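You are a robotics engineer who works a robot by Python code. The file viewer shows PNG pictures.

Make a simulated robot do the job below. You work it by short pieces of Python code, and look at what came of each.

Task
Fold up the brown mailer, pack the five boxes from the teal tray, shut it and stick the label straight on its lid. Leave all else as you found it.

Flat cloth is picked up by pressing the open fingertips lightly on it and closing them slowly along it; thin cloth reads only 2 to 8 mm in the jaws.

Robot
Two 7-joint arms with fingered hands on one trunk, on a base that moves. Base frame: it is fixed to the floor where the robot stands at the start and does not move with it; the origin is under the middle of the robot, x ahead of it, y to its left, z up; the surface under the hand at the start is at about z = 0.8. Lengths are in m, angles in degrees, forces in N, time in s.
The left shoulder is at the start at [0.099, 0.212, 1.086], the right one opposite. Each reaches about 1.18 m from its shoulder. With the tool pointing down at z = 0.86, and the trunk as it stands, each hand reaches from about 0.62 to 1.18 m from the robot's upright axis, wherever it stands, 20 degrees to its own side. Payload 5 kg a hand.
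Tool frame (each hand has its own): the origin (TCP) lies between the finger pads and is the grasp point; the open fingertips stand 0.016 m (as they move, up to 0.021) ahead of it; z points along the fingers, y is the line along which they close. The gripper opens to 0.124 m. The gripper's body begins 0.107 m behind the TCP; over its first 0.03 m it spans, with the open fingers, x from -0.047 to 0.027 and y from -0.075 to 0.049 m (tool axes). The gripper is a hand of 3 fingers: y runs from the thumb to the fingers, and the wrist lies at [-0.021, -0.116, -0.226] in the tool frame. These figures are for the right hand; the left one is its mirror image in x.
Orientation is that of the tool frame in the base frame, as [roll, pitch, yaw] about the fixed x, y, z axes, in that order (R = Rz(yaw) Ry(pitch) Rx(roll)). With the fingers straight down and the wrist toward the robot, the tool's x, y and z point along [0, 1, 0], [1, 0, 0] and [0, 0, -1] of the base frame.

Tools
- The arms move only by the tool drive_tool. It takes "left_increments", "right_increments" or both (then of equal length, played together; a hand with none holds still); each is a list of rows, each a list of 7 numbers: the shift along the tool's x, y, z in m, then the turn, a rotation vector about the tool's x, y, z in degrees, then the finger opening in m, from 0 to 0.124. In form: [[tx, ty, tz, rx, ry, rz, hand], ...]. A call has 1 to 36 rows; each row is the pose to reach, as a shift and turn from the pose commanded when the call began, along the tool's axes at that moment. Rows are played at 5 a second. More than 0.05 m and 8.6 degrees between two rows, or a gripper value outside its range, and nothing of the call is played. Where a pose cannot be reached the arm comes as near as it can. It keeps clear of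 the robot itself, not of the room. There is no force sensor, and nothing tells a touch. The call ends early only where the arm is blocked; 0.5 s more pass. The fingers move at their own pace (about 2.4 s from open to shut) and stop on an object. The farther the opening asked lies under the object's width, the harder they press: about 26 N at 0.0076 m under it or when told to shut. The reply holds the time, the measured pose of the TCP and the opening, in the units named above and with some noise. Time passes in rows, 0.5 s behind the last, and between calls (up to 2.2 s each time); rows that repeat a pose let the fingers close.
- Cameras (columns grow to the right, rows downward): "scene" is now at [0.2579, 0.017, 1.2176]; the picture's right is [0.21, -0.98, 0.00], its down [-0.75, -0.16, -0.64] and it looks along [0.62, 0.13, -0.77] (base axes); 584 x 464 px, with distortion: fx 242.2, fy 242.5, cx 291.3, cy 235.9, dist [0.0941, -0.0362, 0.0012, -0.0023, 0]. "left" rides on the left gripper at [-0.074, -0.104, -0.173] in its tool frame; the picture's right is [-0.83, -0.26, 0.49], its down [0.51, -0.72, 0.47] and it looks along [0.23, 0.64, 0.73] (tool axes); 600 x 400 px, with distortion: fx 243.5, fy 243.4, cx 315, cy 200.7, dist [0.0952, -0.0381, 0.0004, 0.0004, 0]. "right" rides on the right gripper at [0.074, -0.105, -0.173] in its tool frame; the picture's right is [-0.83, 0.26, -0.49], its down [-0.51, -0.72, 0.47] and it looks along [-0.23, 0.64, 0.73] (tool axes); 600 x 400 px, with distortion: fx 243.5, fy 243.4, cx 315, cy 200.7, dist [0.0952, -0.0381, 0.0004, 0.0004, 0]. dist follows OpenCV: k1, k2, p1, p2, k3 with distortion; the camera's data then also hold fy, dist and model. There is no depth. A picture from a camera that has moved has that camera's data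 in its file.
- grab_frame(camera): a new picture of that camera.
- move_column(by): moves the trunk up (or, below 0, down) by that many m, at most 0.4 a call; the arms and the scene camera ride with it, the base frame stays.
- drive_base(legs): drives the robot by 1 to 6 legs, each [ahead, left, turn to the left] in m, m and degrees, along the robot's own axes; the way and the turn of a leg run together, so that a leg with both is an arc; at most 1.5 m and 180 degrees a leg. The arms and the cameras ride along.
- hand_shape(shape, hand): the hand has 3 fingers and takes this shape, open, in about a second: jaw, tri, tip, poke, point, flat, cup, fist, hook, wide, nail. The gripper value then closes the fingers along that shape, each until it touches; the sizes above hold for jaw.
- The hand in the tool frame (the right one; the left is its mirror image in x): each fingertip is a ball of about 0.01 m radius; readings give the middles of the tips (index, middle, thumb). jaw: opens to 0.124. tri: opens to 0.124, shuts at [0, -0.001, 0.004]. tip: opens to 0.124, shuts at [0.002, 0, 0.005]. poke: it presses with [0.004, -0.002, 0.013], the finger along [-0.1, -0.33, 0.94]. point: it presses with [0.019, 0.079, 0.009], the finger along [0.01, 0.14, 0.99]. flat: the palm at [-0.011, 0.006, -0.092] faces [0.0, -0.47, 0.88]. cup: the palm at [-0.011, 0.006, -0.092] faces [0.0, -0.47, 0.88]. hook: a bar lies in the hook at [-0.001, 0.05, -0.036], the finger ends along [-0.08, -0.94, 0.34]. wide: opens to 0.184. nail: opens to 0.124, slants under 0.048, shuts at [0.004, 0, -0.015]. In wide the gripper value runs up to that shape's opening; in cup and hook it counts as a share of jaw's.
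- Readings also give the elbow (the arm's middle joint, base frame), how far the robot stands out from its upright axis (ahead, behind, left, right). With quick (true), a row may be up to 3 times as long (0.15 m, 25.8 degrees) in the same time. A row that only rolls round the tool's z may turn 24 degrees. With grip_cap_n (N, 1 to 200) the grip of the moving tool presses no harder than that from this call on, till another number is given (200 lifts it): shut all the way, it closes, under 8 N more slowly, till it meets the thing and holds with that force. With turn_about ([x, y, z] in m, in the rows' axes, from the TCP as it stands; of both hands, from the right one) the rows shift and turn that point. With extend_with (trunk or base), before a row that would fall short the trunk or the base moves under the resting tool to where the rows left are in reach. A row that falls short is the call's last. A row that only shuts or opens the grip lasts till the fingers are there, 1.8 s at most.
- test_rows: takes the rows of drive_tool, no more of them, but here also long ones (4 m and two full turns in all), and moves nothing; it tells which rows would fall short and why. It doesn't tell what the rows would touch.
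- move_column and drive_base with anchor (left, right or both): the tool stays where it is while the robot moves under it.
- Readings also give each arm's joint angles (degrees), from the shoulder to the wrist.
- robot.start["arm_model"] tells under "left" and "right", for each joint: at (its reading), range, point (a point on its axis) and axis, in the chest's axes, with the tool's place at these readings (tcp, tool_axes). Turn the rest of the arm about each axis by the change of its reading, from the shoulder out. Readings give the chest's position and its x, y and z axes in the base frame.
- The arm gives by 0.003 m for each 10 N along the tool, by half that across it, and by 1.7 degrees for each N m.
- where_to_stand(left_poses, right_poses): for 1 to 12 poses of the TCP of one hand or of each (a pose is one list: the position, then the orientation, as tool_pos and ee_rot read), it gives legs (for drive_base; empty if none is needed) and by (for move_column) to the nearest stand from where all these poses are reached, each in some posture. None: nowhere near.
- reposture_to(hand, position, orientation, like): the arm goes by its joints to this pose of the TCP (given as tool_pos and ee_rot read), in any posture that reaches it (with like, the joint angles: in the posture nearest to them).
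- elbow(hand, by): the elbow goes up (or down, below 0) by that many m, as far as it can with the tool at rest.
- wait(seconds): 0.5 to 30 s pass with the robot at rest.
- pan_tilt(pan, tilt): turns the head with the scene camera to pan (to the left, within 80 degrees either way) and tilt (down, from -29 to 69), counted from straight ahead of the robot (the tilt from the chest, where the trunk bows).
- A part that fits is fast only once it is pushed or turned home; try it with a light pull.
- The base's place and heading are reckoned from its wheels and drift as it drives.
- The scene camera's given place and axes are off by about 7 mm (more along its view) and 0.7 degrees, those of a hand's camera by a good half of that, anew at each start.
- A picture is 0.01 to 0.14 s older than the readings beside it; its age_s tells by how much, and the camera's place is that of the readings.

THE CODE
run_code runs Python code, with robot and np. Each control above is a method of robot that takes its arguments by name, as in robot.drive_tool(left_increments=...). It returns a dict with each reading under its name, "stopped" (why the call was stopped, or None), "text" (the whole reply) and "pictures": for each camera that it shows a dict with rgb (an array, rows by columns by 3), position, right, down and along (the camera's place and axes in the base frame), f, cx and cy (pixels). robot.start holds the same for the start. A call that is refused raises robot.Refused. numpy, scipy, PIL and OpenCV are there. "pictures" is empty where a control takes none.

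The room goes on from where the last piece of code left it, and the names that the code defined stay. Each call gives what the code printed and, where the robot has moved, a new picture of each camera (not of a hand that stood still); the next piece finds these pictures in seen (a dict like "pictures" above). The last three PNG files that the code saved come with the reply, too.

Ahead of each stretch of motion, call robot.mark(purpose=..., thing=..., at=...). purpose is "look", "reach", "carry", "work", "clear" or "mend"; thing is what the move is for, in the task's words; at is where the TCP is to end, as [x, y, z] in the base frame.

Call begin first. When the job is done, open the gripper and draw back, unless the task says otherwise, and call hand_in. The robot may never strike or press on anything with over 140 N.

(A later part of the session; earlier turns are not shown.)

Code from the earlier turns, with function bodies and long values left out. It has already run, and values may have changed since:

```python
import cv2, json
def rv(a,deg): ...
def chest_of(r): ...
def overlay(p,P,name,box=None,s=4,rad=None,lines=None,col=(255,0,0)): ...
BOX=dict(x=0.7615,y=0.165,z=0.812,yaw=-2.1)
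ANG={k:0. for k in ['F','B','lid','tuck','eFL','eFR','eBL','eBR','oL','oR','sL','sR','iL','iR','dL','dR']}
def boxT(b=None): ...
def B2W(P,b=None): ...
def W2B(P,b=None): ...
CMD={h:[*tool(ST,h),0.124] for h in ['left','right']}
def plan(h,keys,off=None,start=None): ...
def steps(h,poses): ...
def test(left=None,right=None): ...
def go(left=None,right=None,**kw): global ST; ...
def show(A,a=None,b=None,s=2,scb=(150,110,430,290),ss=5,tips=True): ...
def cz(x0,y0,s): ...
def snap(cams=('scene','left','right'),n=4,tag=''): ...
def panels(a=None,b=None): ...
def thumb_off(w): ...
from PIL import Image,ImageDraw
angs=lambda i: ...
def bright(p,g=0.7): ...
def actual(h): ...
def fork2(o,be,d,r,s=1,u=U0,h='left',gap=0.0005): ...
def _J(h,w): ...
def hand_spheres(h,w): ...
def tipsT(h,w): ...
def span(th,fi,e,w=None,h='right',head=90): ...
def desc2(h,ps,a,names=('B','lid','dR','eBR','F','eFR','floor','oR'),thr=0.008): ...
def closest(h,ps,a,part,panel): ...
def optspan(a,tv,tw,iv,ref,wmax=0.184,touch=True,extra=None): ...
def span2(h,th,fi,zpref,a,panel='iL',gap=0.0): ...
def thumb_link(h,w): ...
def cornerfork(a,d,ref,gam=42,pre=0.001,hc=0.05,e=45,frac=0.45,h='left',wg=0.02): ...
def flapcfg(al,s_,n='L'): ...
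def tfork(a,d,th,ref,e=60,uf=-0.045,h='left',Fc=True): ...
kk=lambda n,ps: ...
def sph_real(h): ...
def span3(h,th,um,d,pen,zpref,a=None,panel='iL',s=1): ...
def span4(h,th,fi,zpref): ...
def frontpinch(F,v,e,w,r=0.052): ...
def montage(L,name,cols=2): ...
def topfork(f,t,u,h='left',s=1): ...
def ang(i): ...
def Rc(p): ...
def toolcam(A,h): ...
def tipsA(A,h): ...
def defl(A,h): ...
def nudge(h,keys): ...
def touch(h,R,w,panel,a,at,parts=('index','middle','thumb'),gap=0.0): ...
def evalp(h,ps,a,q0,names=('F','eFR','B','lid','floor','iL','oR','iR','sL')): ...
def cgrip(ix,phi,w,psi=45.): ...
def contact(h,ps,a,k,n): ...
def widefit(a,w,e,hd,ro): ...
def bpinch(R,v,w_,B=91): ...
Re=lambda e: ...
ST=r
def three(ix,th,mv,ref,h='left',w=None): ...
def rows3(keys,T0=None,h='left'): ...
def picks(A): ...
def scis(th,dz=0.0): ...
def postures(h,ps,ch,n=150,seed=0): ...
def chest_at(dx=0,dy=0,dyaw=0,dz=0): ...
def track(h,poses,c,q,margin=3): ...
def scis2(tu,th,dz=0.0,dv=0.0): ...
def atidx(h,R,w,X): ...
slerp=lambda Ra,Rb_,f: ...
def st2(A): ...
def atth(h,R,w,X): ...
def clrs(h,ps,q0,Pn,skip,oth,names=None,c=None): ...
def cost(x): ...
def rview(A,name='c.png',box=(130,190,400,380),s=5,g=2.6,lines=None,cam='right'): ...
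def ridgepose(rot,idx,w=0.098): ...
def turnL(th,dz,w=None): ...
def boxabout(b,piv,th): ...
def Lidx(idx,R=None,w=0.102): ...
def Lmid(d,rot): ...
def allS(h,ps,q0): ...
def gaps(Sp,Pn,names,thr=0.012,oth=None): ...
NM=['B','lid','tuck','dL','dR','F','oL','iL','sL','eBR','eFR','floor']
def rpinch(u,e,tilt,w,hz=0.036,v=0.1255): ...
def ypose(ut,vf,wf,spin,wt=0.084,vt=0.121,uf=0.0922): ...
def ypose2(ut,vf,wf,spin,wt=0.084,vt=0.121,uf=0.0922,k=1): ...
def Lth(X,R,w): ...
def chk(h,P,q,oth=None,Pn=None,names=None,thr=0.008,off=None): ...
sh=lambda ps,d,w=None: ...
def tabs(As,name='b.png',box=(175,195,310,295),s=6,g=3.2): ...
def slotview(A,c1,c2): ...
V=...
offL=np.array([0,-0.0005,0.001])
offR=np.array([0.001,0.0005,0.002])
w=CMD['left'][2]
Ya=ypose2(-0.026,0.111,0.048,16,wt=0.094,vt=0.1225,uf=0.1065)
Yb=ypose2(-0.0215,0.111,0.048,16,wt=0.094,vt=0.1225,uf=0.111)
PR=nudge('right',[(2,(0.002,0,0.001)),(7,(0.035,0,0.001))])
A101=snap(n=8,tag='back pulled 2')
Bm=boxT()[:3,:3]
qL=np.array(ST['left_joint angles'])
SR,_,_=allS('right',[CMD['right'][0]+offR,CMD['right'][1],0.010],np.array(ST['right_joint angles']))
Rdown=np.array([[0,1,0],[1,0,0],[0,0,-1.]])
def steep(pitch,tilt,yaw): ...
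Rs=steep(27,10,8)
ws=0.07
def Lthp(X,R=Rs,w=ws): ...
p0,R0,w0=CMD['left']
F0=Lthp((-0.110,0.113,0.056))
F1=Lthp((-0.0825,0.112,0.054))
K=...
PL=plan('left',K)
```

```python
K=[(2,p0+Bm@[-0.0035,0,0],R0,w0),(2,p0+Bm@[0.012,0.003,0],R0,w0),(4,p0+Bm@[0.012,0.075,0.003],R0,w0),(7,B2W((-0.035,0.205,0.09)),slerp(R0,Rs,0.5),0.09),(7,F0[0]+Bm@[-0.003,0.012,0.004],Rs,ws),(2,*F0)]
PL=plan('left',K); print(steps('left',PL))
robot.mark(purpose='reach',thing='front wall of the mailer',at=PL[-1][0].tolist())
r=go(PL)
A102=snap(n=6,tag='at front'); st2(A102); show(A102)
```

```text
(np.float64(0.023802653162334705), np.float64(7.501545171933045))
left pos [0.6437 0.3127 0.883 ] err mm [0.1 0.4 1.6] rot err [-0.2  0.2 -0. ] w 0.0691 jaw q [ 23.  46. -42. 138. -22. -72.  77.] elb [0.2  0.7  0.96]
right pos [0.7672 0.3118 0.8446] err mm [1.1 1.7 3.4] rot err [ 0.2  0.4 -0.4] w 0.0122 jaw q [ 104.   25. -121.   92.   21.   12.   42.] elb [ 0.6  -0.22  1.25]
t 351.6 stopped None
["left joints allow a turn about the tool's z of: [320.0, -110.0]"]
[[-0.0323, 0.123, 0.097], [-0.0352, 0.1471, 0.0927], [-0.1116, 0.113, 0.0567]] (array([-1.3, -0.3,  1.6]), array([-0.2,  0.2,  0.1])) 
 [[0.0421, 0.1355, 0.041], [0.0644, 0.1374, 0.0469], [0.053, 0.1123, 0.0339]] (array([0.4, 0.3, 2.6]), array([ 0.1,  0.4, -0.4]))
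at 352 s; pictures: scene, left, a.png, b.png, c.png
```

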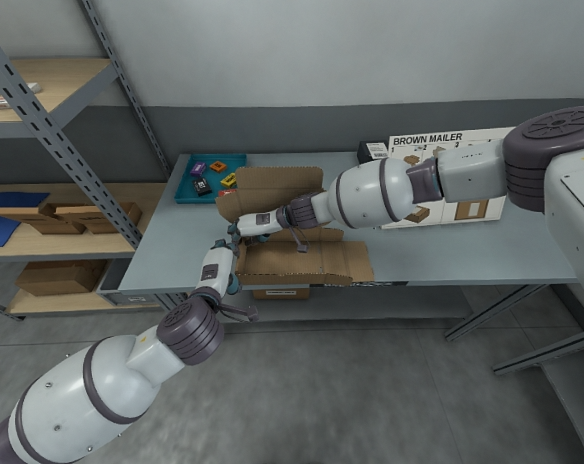

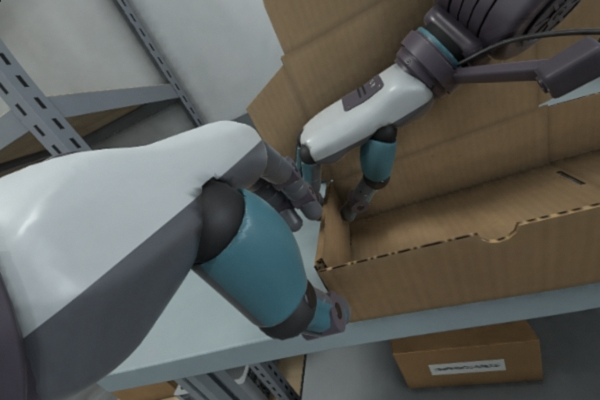

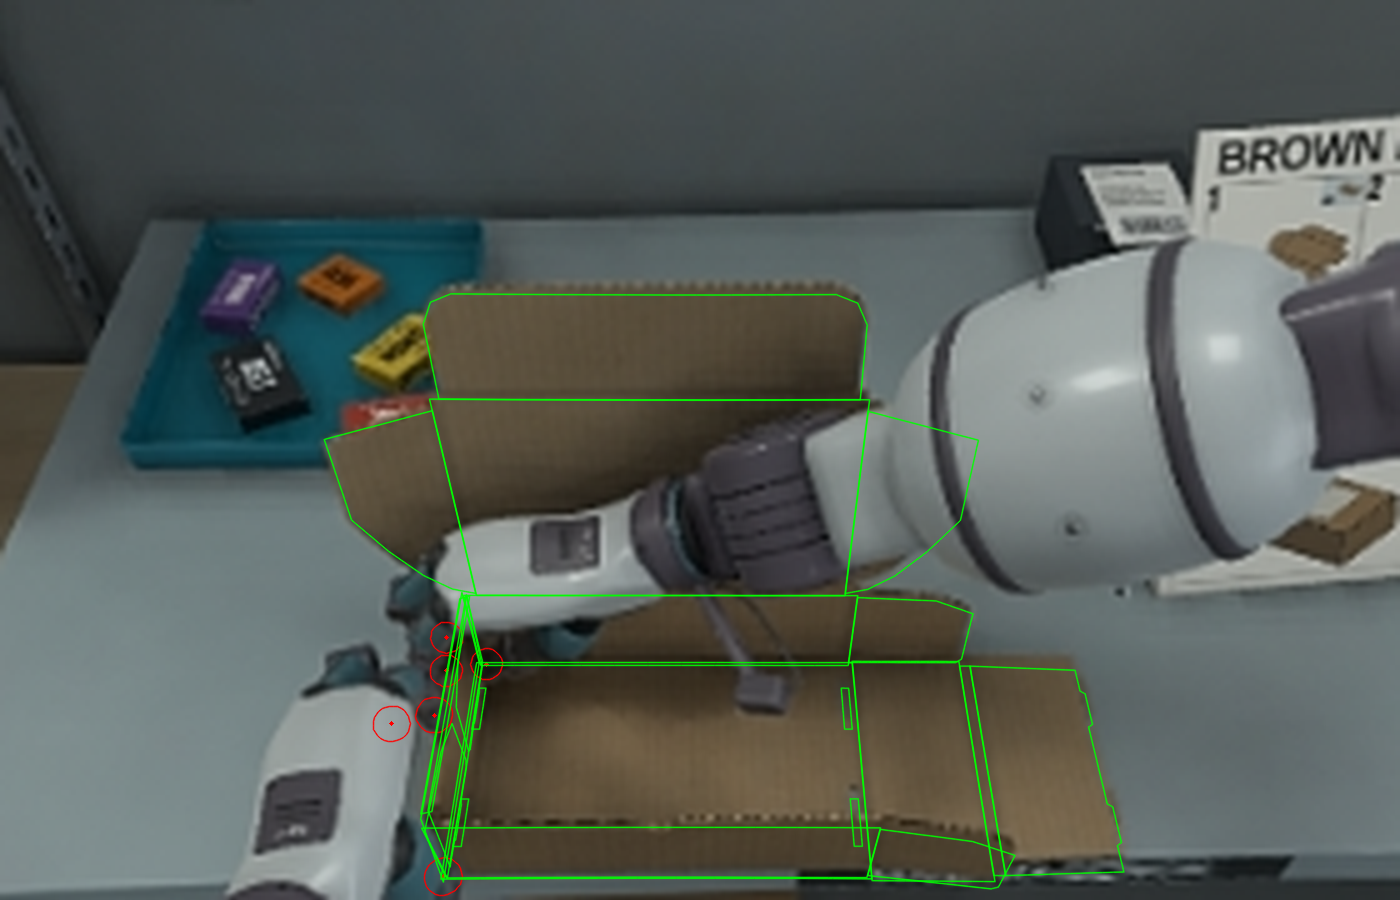

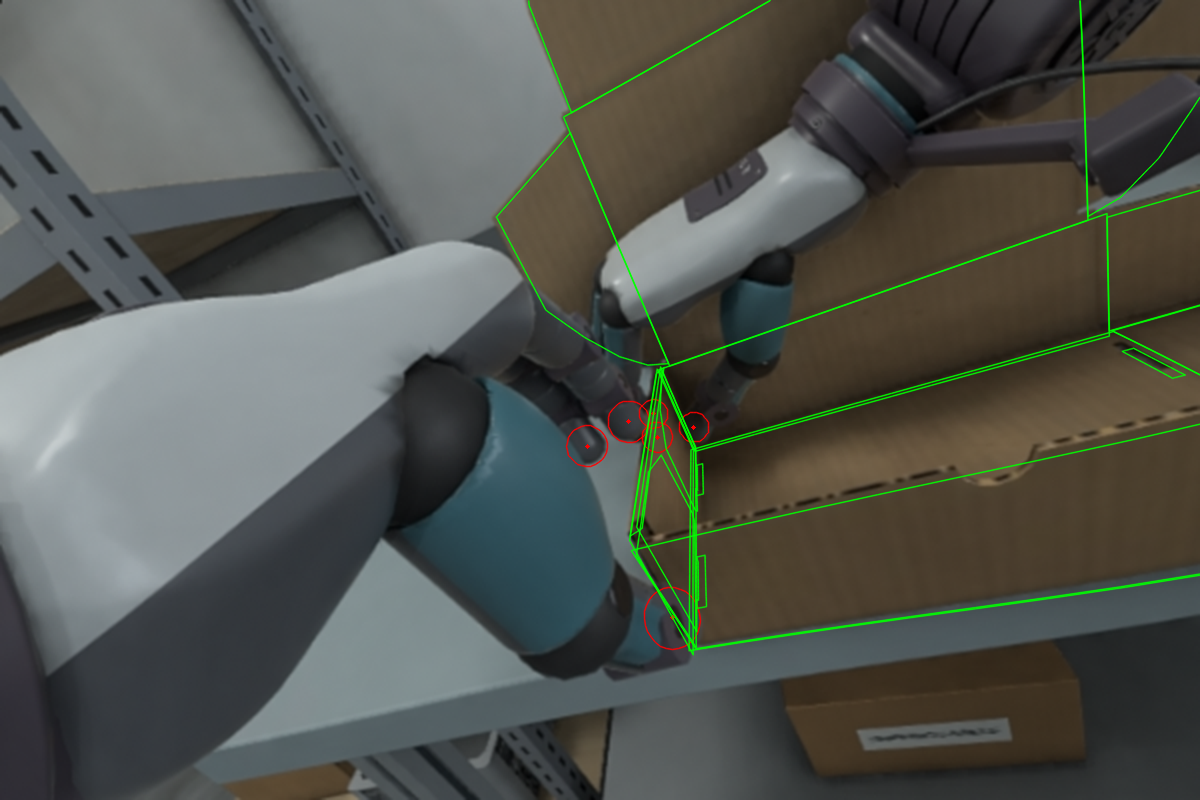

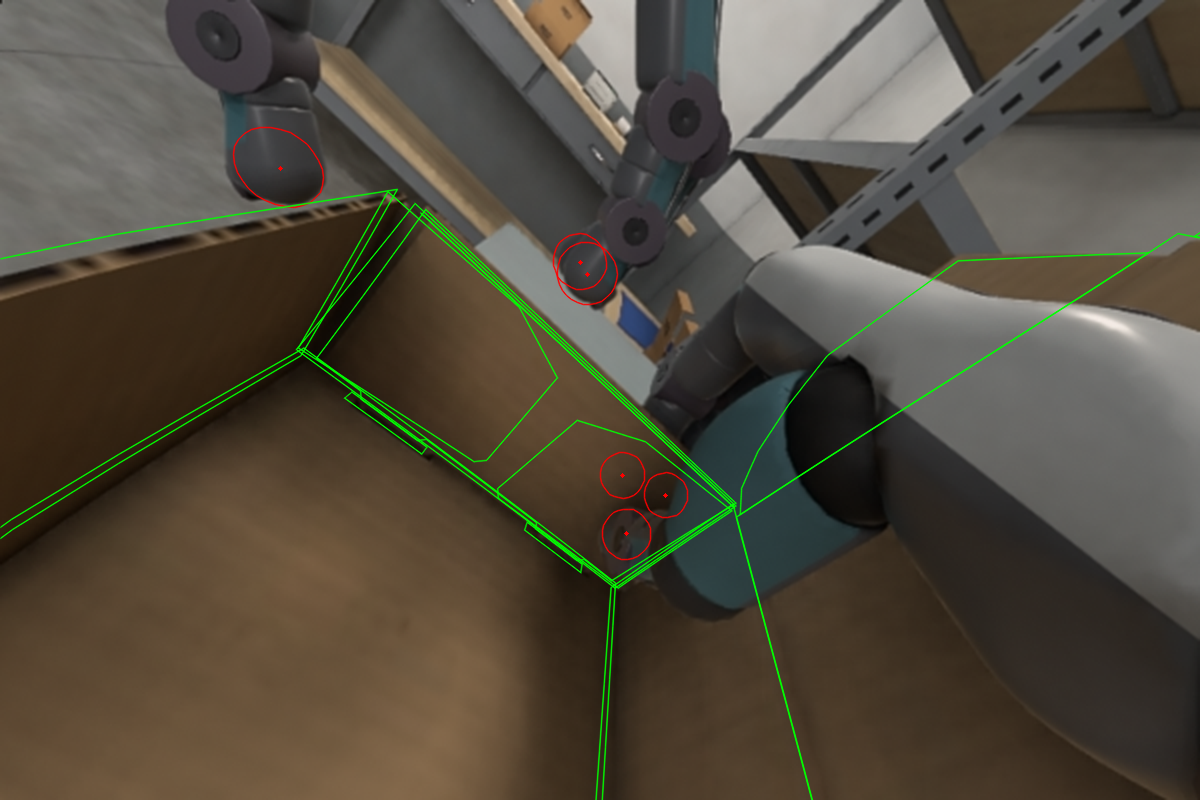

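```python
BOX.update(x=0.717,y=0.1875,yaw=0.2); Bm=boxT()[:3,:3]; offL=np.array([-0.001,0,0.0015])
Rs=steep(27,10,8); Rp=steep(15,8,8)
F1=Lthp((-0.0830,0.112,0.054),Rs); 
def Lix(X,R,w=0.07): return [B2W(X)-offL-R@tipsT('left',w)[0],R,w]
K=[(6,*F1),(1,*F1),(5,*Lix((-0.022,0.1215,0.090),Rp))]
PL=plan('left',K); print(steps('left',PL))
robot.mark(purpose='work',thing='front wall of the mailer',at=F1[0].tolist())
r=go(PL)
A103=snap(n=8,tag='over ridge'); st2(A103); show(A103,{'F':90}); rview(A103,box=(130,80,400,320),s=5)
```

```text
(np.float64(0.00832429979153957), np.float64(4.118201298443454))
left pos [0.6512 0.3094 0.8852] err mm [ 0.7 -0.6  2.1] rot err [-0.2  0.4  0.2] w 0.069 jaw q [ 30.  45. -41. 137.  -3. -80.  70.] elb [0.24 0.69 0.97]
right pos [0.767  0.3119 0.8447] err mm [0.9 1.8 3.5] rot err [ 0.2  0.3 -0.4] w 0.0121 jaw q [ 104.   25. -121.   92.   21.   12.   42.] elb [ 0.6  -0.22  1.25]
t 354.5 stopped None
["left joints allow a turn about the tool's z of: [310.0, -90.0]"]
[[-0.0236, 0.1214, 0.0897], [-0.0265, 0.1456, 0.0862], [-0.1099, 0.1144, 0.0671]] (array([-1.6, -0. ,  1.8]), array([-0.2,  0.3,  0.1])) 
 [[0.0418, 0.1351, 0.0404], [0.064, 0.1375, 0.047], [0.0523, 0.1126, 0.034]] (array([0.3, 0.3, 2.7]), array([ 0.1,  0.4, -0.3]))
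at 355 s; pictures: scene, left, a.png, b.png, c.png
```

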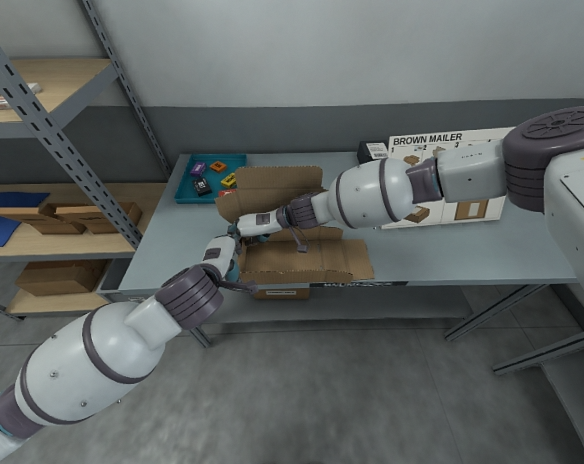

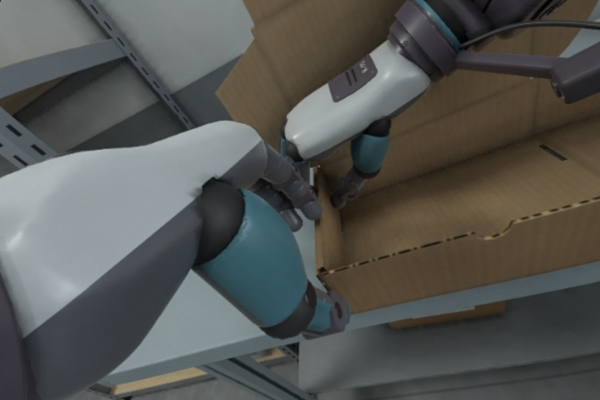

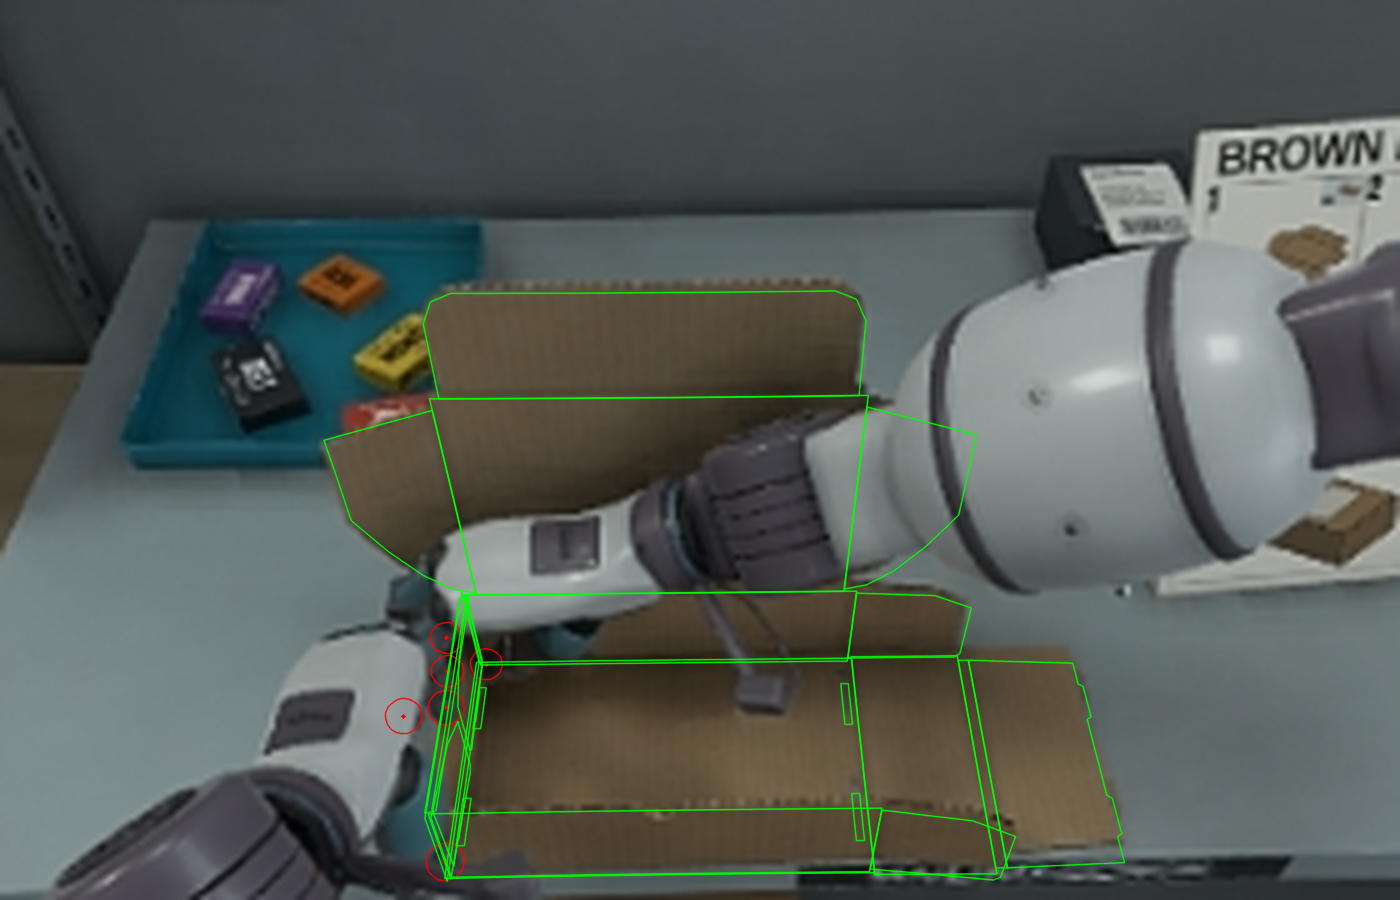

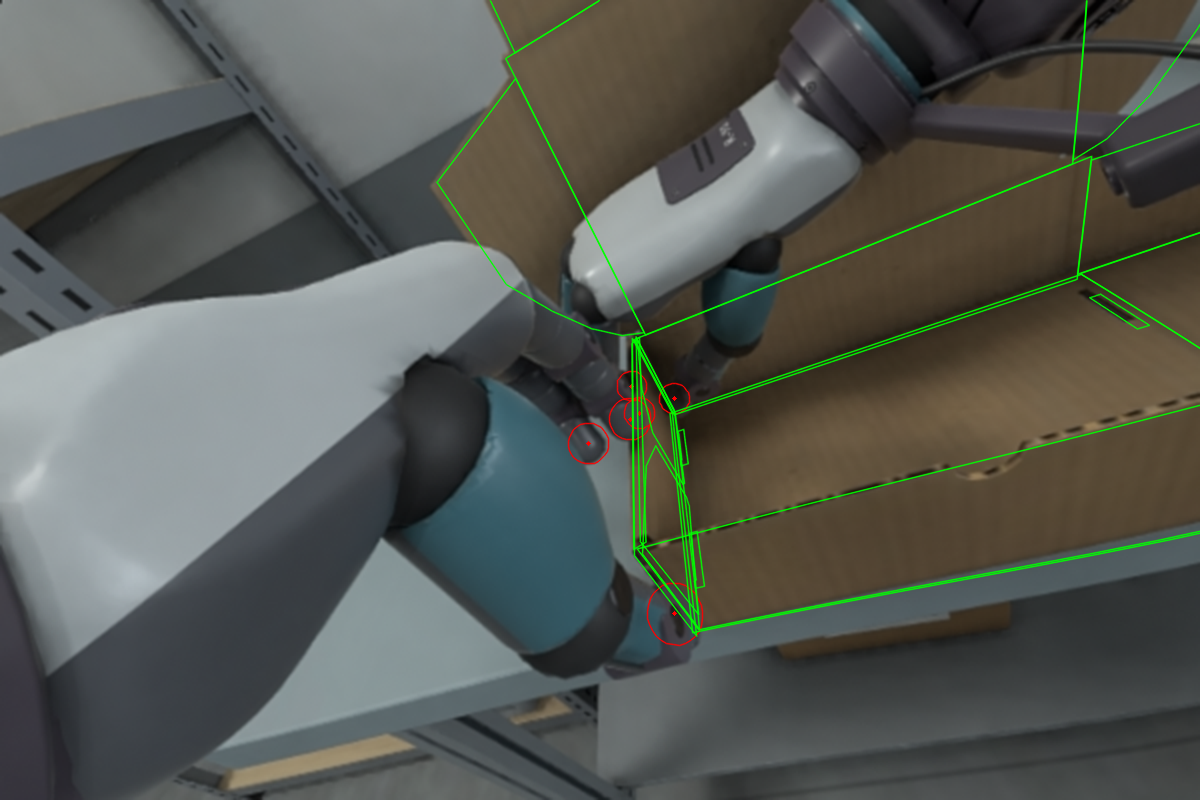

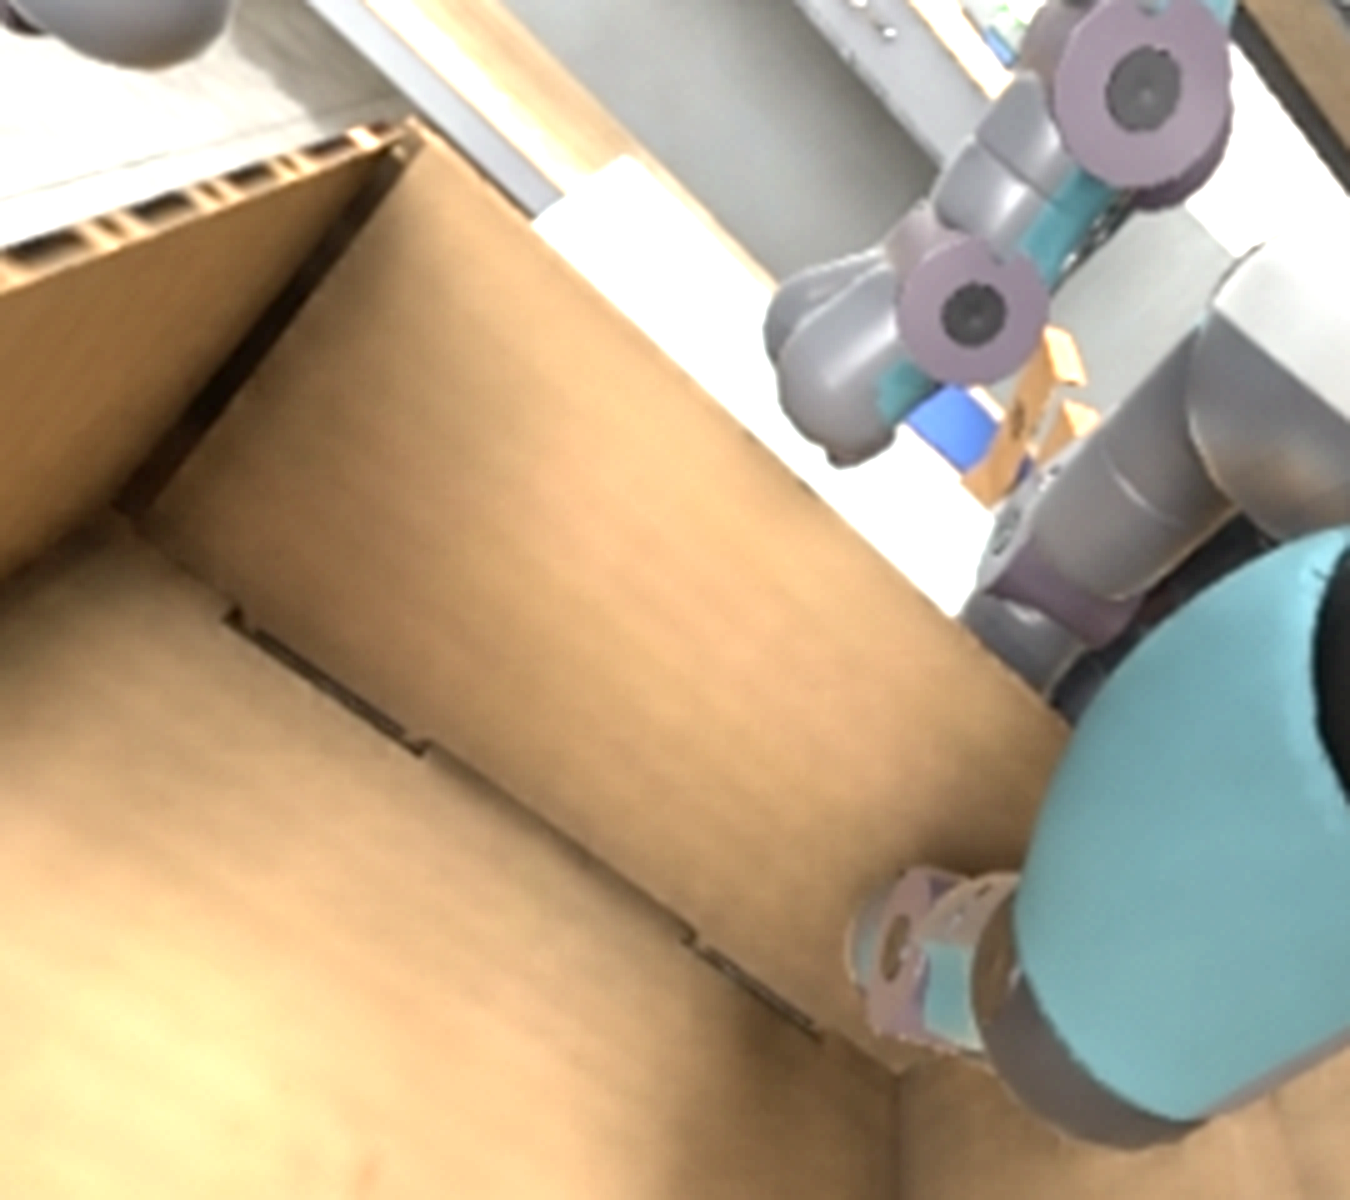

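```python
Rp=steep(19,4,8)
PL=plan('left',[(2,*Lix((-0.022,0.1212,0.084),Rp)),(5,*Lix((-0.022,0.1208,0.068),Rp))])
robot.mark(purpose='work',thing='top of the left inner wall',at=PL[-1][0].tolist())
r=go(PL,grip_cap_n=60)
A104=snap(n=10,tag='steep press'); st2(A104); rview(A104,box=(130,80,400,320),s=5); print(ST['left_fingertips'])
def cmp_slots(L):
    rows=[]
    for A,c1,c2 in L:
        im,us,ws,el,Ln=slotview(A,c1,c2); o=np.clip(im/im[-15:].mean()*150,0,255).astype(np.uint8).copy()
        for wv in range(-2,8): cv2.line(o,(0,int((0.0078-wv*1e-3)/6e-5)),(25 if wv else 60,int((0.0078-wv*1e-3)/6e-5)),(0,255,0),1)
        cv2.putText(o,'%s el %.0f L %.4f'%(A['tag'],el,Ln),(70,20),0,0.6,(255,255,255),1); rows.append(o)
    Image.fromarray(np.concatenate(rows)).save('b.png')
z8=cz(130,80,5)
cmp_slots([V[3],V[7],(A103,z8(222,619),z8(422,756)),(A104,z8(222,619),z8(422,756))])
```

```text
left pos [0.6512 0.3095 0.8722] err mm [ 0.1 -0.2 13.6] rot err [-0.3 -2.5  0.3] w 0.0706 jaw q [ 28.  44. -45. 136. -15. -78.  71.] elb [0.23 0.69 0.96]
right pos [0.7668 0.312  0.8444] err mm [0.7 1.9 3.2] rot err [ 0.3  0.3 -0.2] w 0.0113 jaw q [ 104.   25. -121.   91.   21.   12.   41.] elb [ 0.6  -0.22  1.25]
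t 356.4 stopped None
["left joints allow a turn about the tool's z of: [310.0, -110.0]"]
[[-0.02, 0.1205, 0.0827], [-0.0262, 0.144, 0.0799], [-0.107, 0.1137, 0.0494]] (array([-0.8, -1.3, 13.9]), array([-0.4, -2.5,  0.2])) 
 [[0.0414, 0.1347, 0.0392], [0.0636, 0.137, 0.0459], [0.0526, 0.1108, 0.0321]] (array([-0.1, -0.2,  1.5]), array([ 0.3,  0.3, -0.3]))
[[-0.0081, 0.0471, 0.0053], [0.0162, 0.0441, 0.005], [0.0, -0.0459, 0.004]]
at 356 s; pictures: scene, left, c.png, b.png
```

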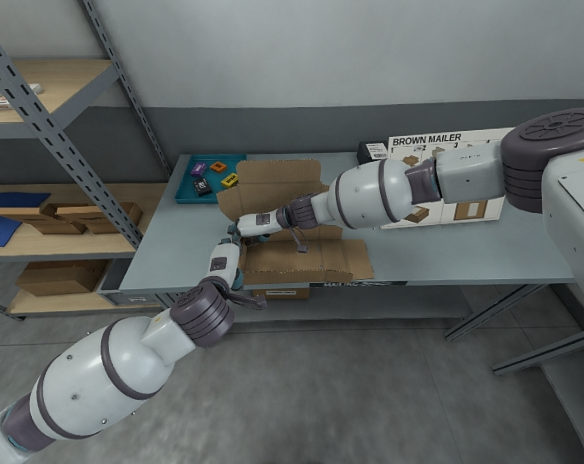

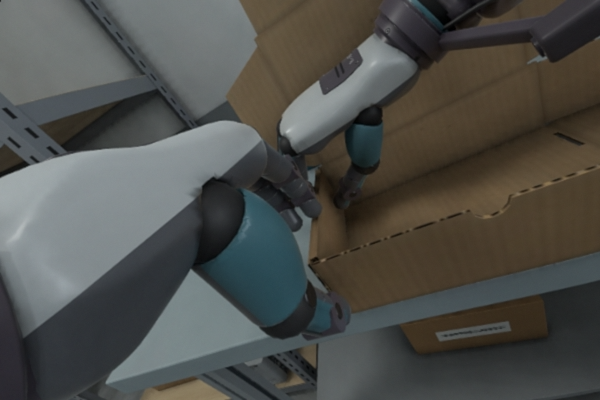

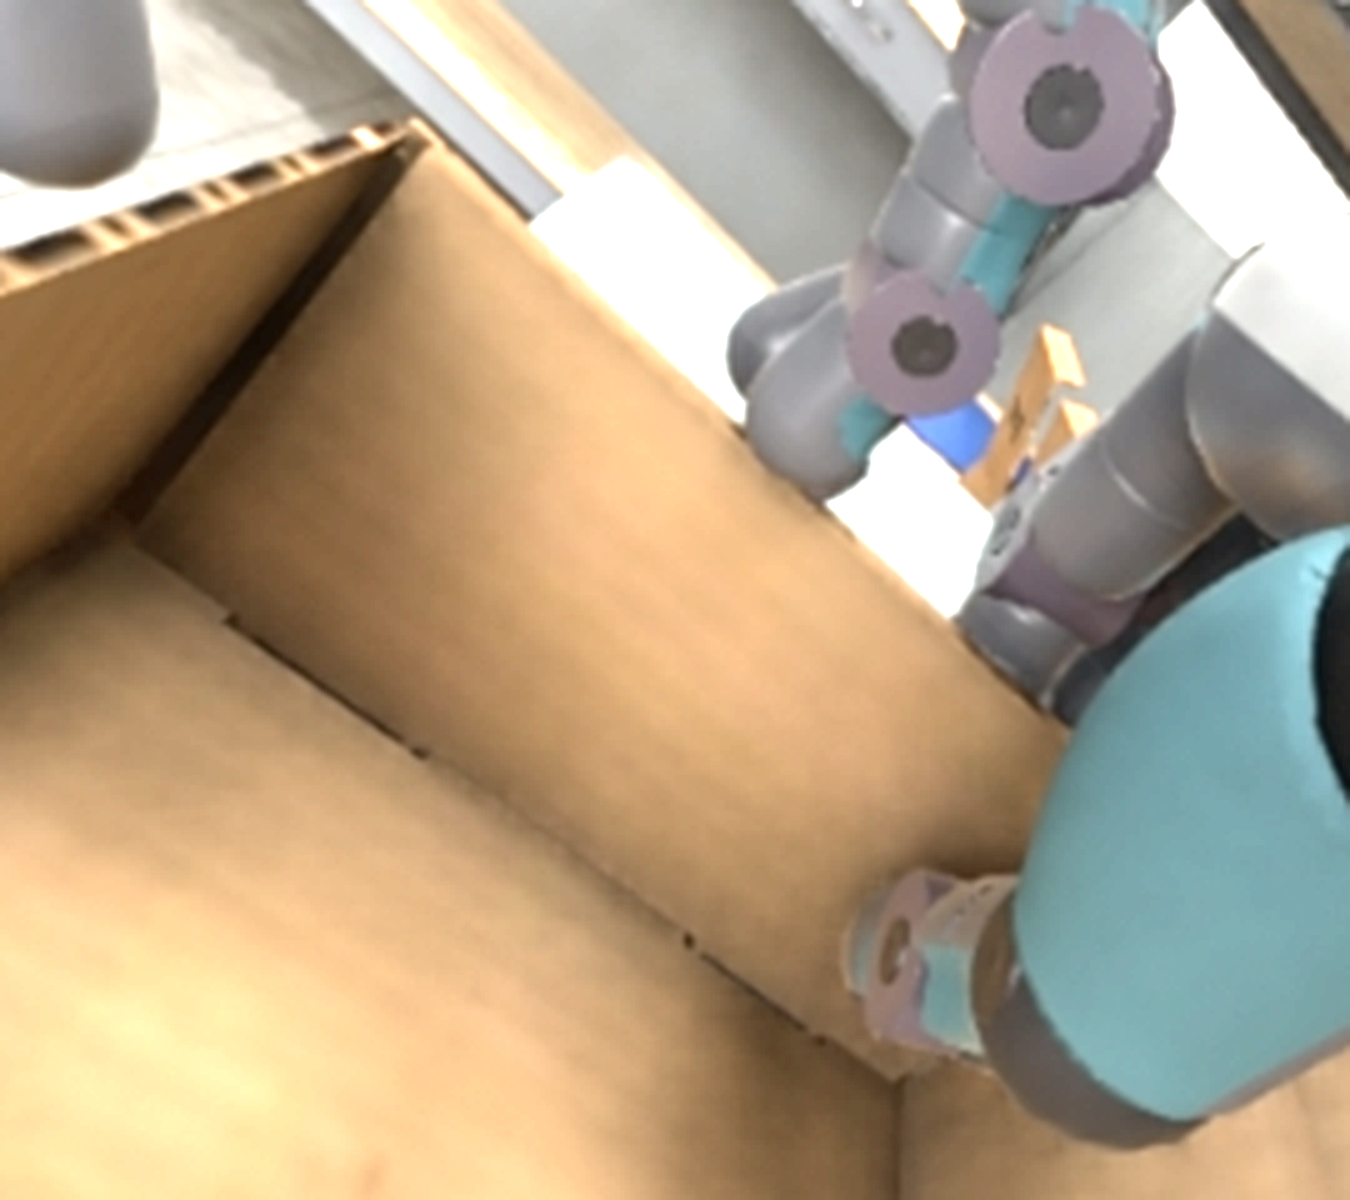

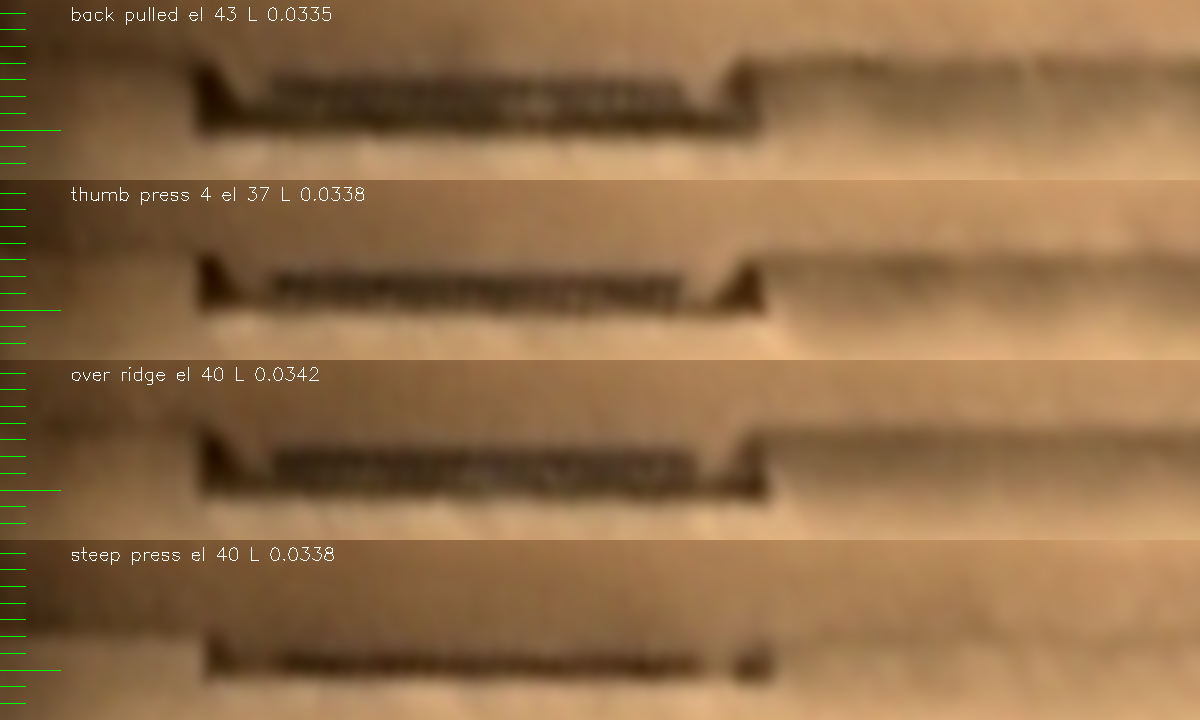

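```python
PL=plan('left',[(4,*Lix((-0.022,0.1215,0.092),Rp))])
p0,R0,w0=CMD['right']; PR=[CMD['right']]*3+[[p0,R0,0.024]]*2
robot.mark(purpose='work',thing='left inner wall: check that the tabs hold',at=PL[-1][0].tolist())
r=go(PL,PR,grip_cap_n=26)
A105=snap(n=10,tag='lock test 2'); st2(A105); show(A105,{'F':89,'B':86,'sL':90,'iL':90}); rview(A105,box=(130,80,400,320),s=5)
```

```text
left pos [0.653  0.3102 0.8855] err mm [ 1.9 -0.2  2.9] rot err [-0.   0.2  0.2] w 0.0701 jaw q [ 30.  44. -43. 137. -10. -82.  68.] elb [0.24 0.69 0.96]
right pos [0.7674 0.312  0.8451] err mm [1.3 1.9 3.9] rot err [ 0.3  0.2 -0.2] w 0.0197 jaw q [ 104.   25. -121.   92.   21.   12.   41.] elb [ 0.6  -0.23  1.25]
t 358.0 stopped None
["left joints allow a turn about the tool's z of: [310.0, -100.0]", "right joints allow a turn about the tool's z of: [110.0, -200.0]"]
[[-0.0225, 0.1222, 0.0916], [-0.0259, 0.147, 0.0896], [-0.108, 0.1166, 0.0629]] (array([-0.9,  0.9,  1.4]), array([-0.2,  0.3,  0.3])) 
 [[0.0393, 0.1408, 0.0404], [0.0648, 0.1416, 0.0471], [0.0507, 0.1083, 0.0294]] (array([0.5, 1.6, 0.6]), array([ 0.4,  0.4, -0.1]))
at 358 s; pictures: scene, right, left, a.png, b.png, c.png
```

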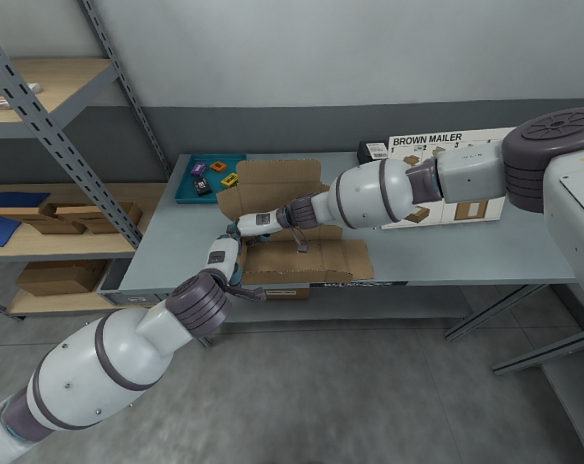

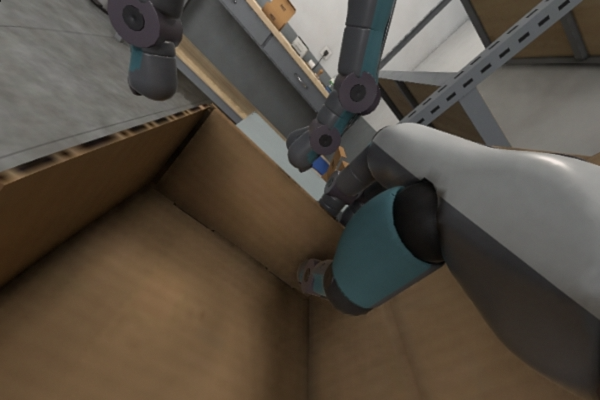

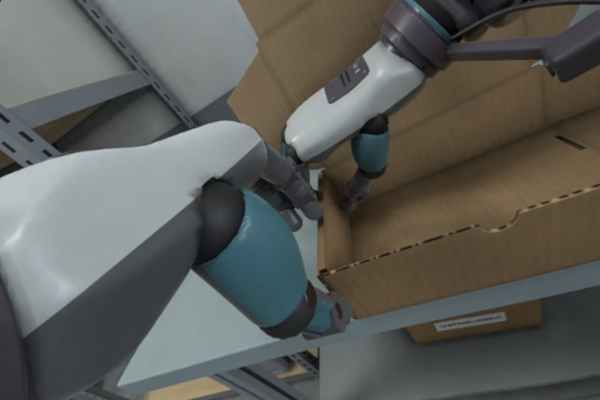

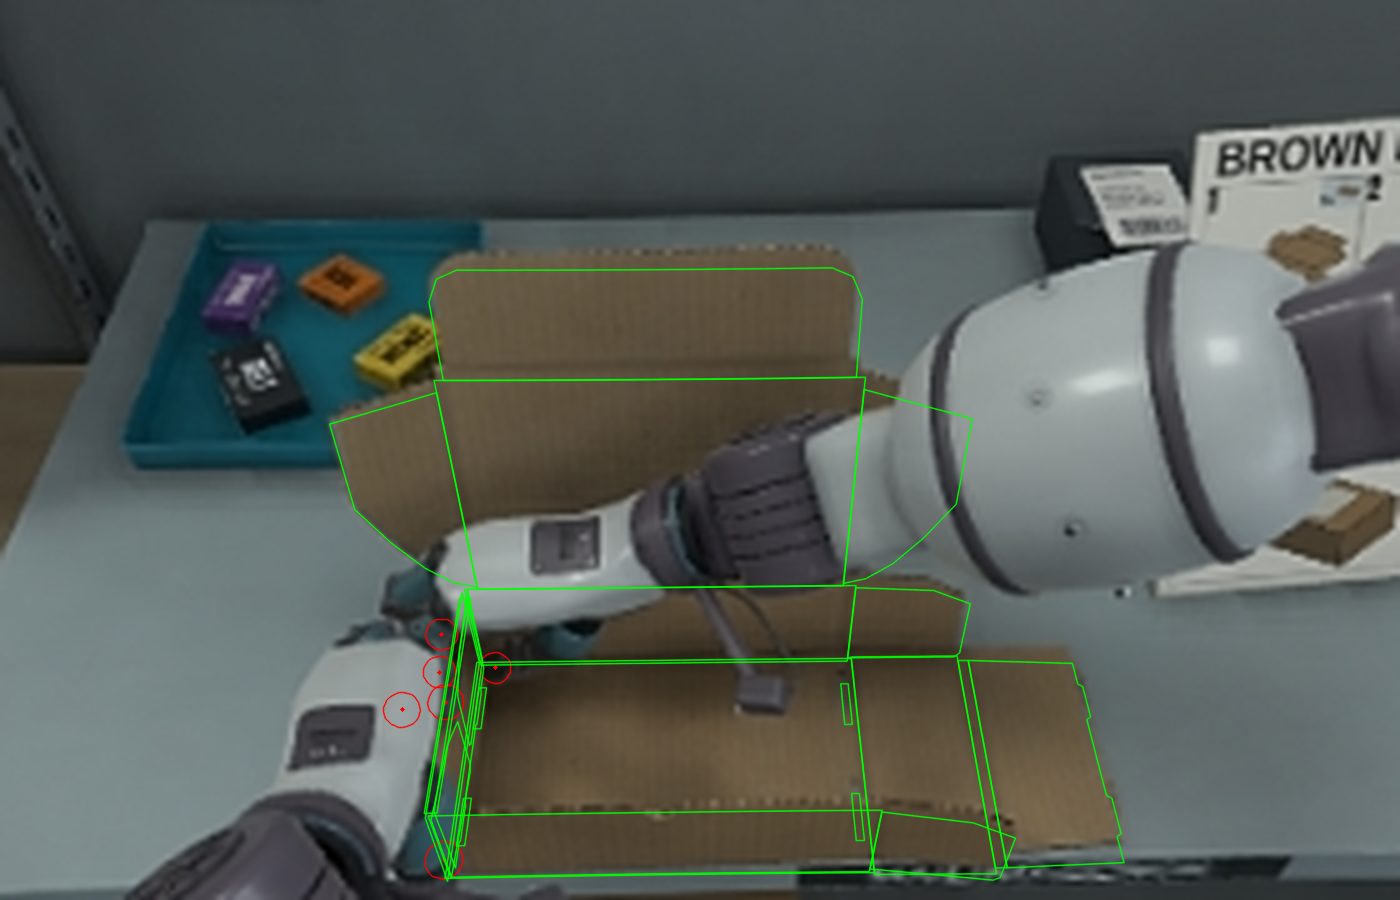

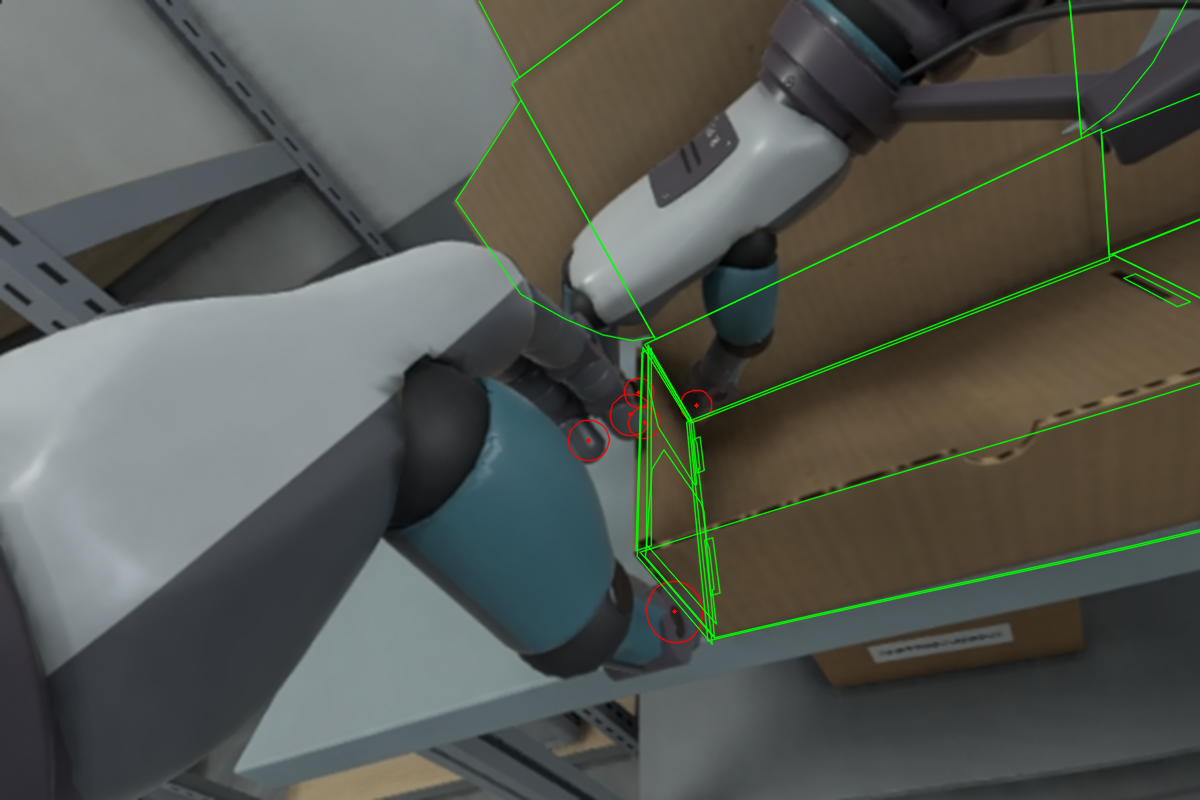

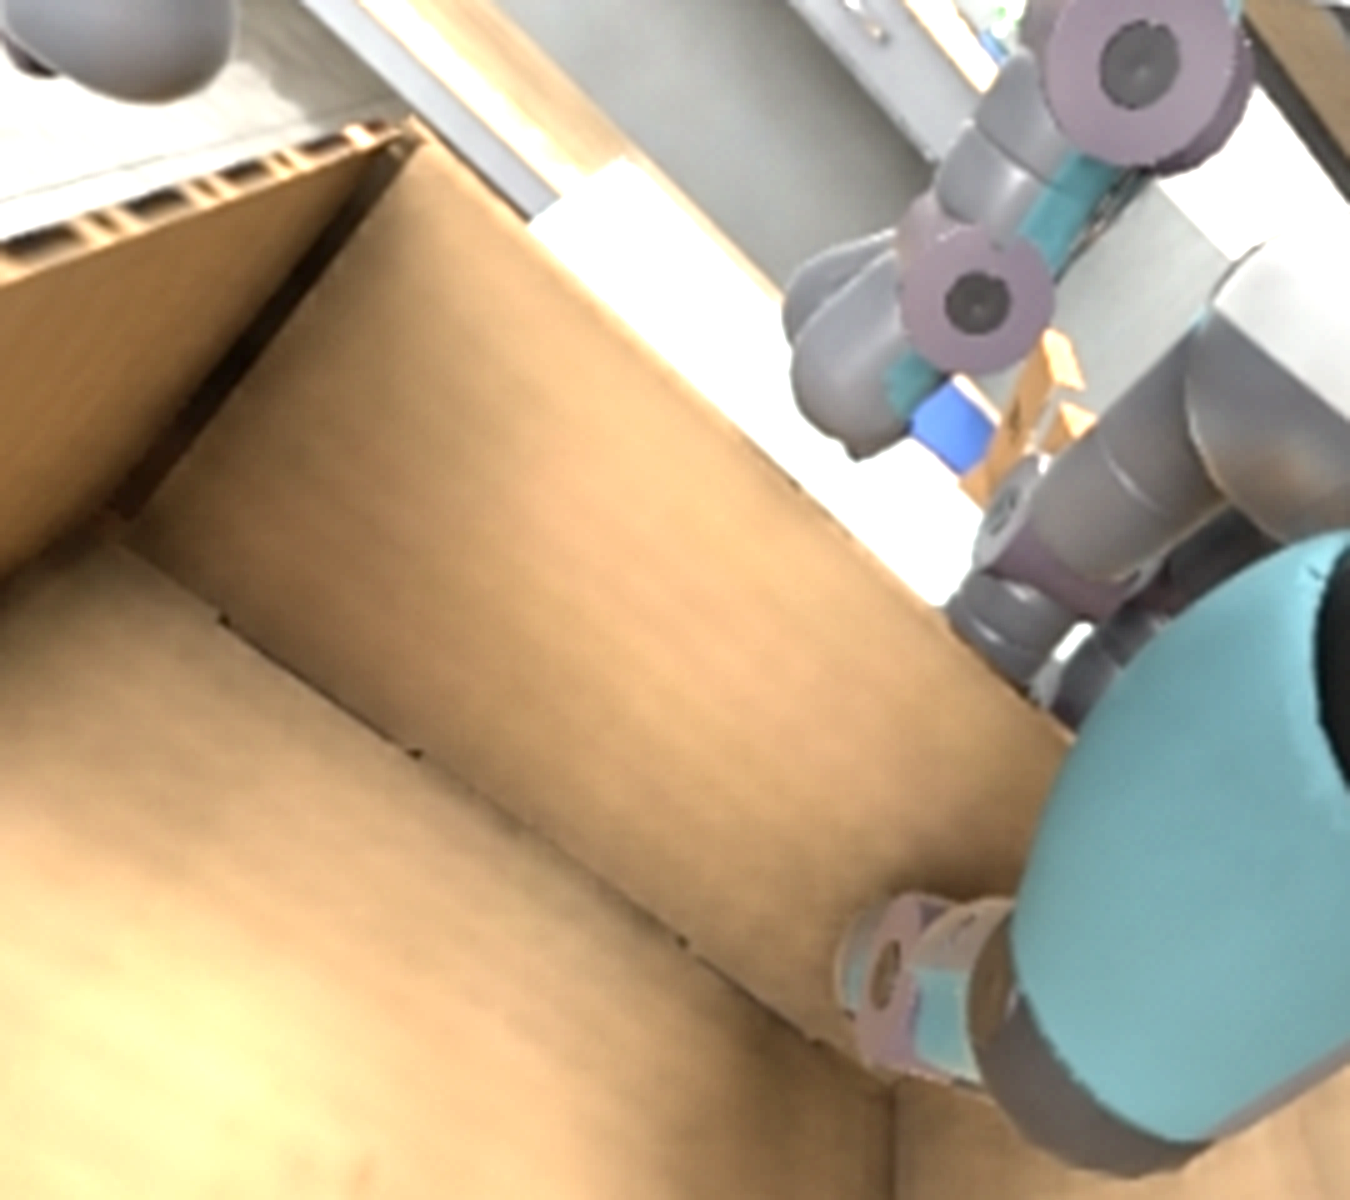

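```python
A105=snap(n=12,tag='left locked')
overlay(A105['scene'],None,'a.png',(190,150,400,300),7)
overlay(bright(A105['left']),None,'b.png',(200,0,600,340),3)
overlay(bright(A105['right']),None,'c.png',None,2)
```

```text
at 358 s; pictures: a.png, b.png, c.png
```

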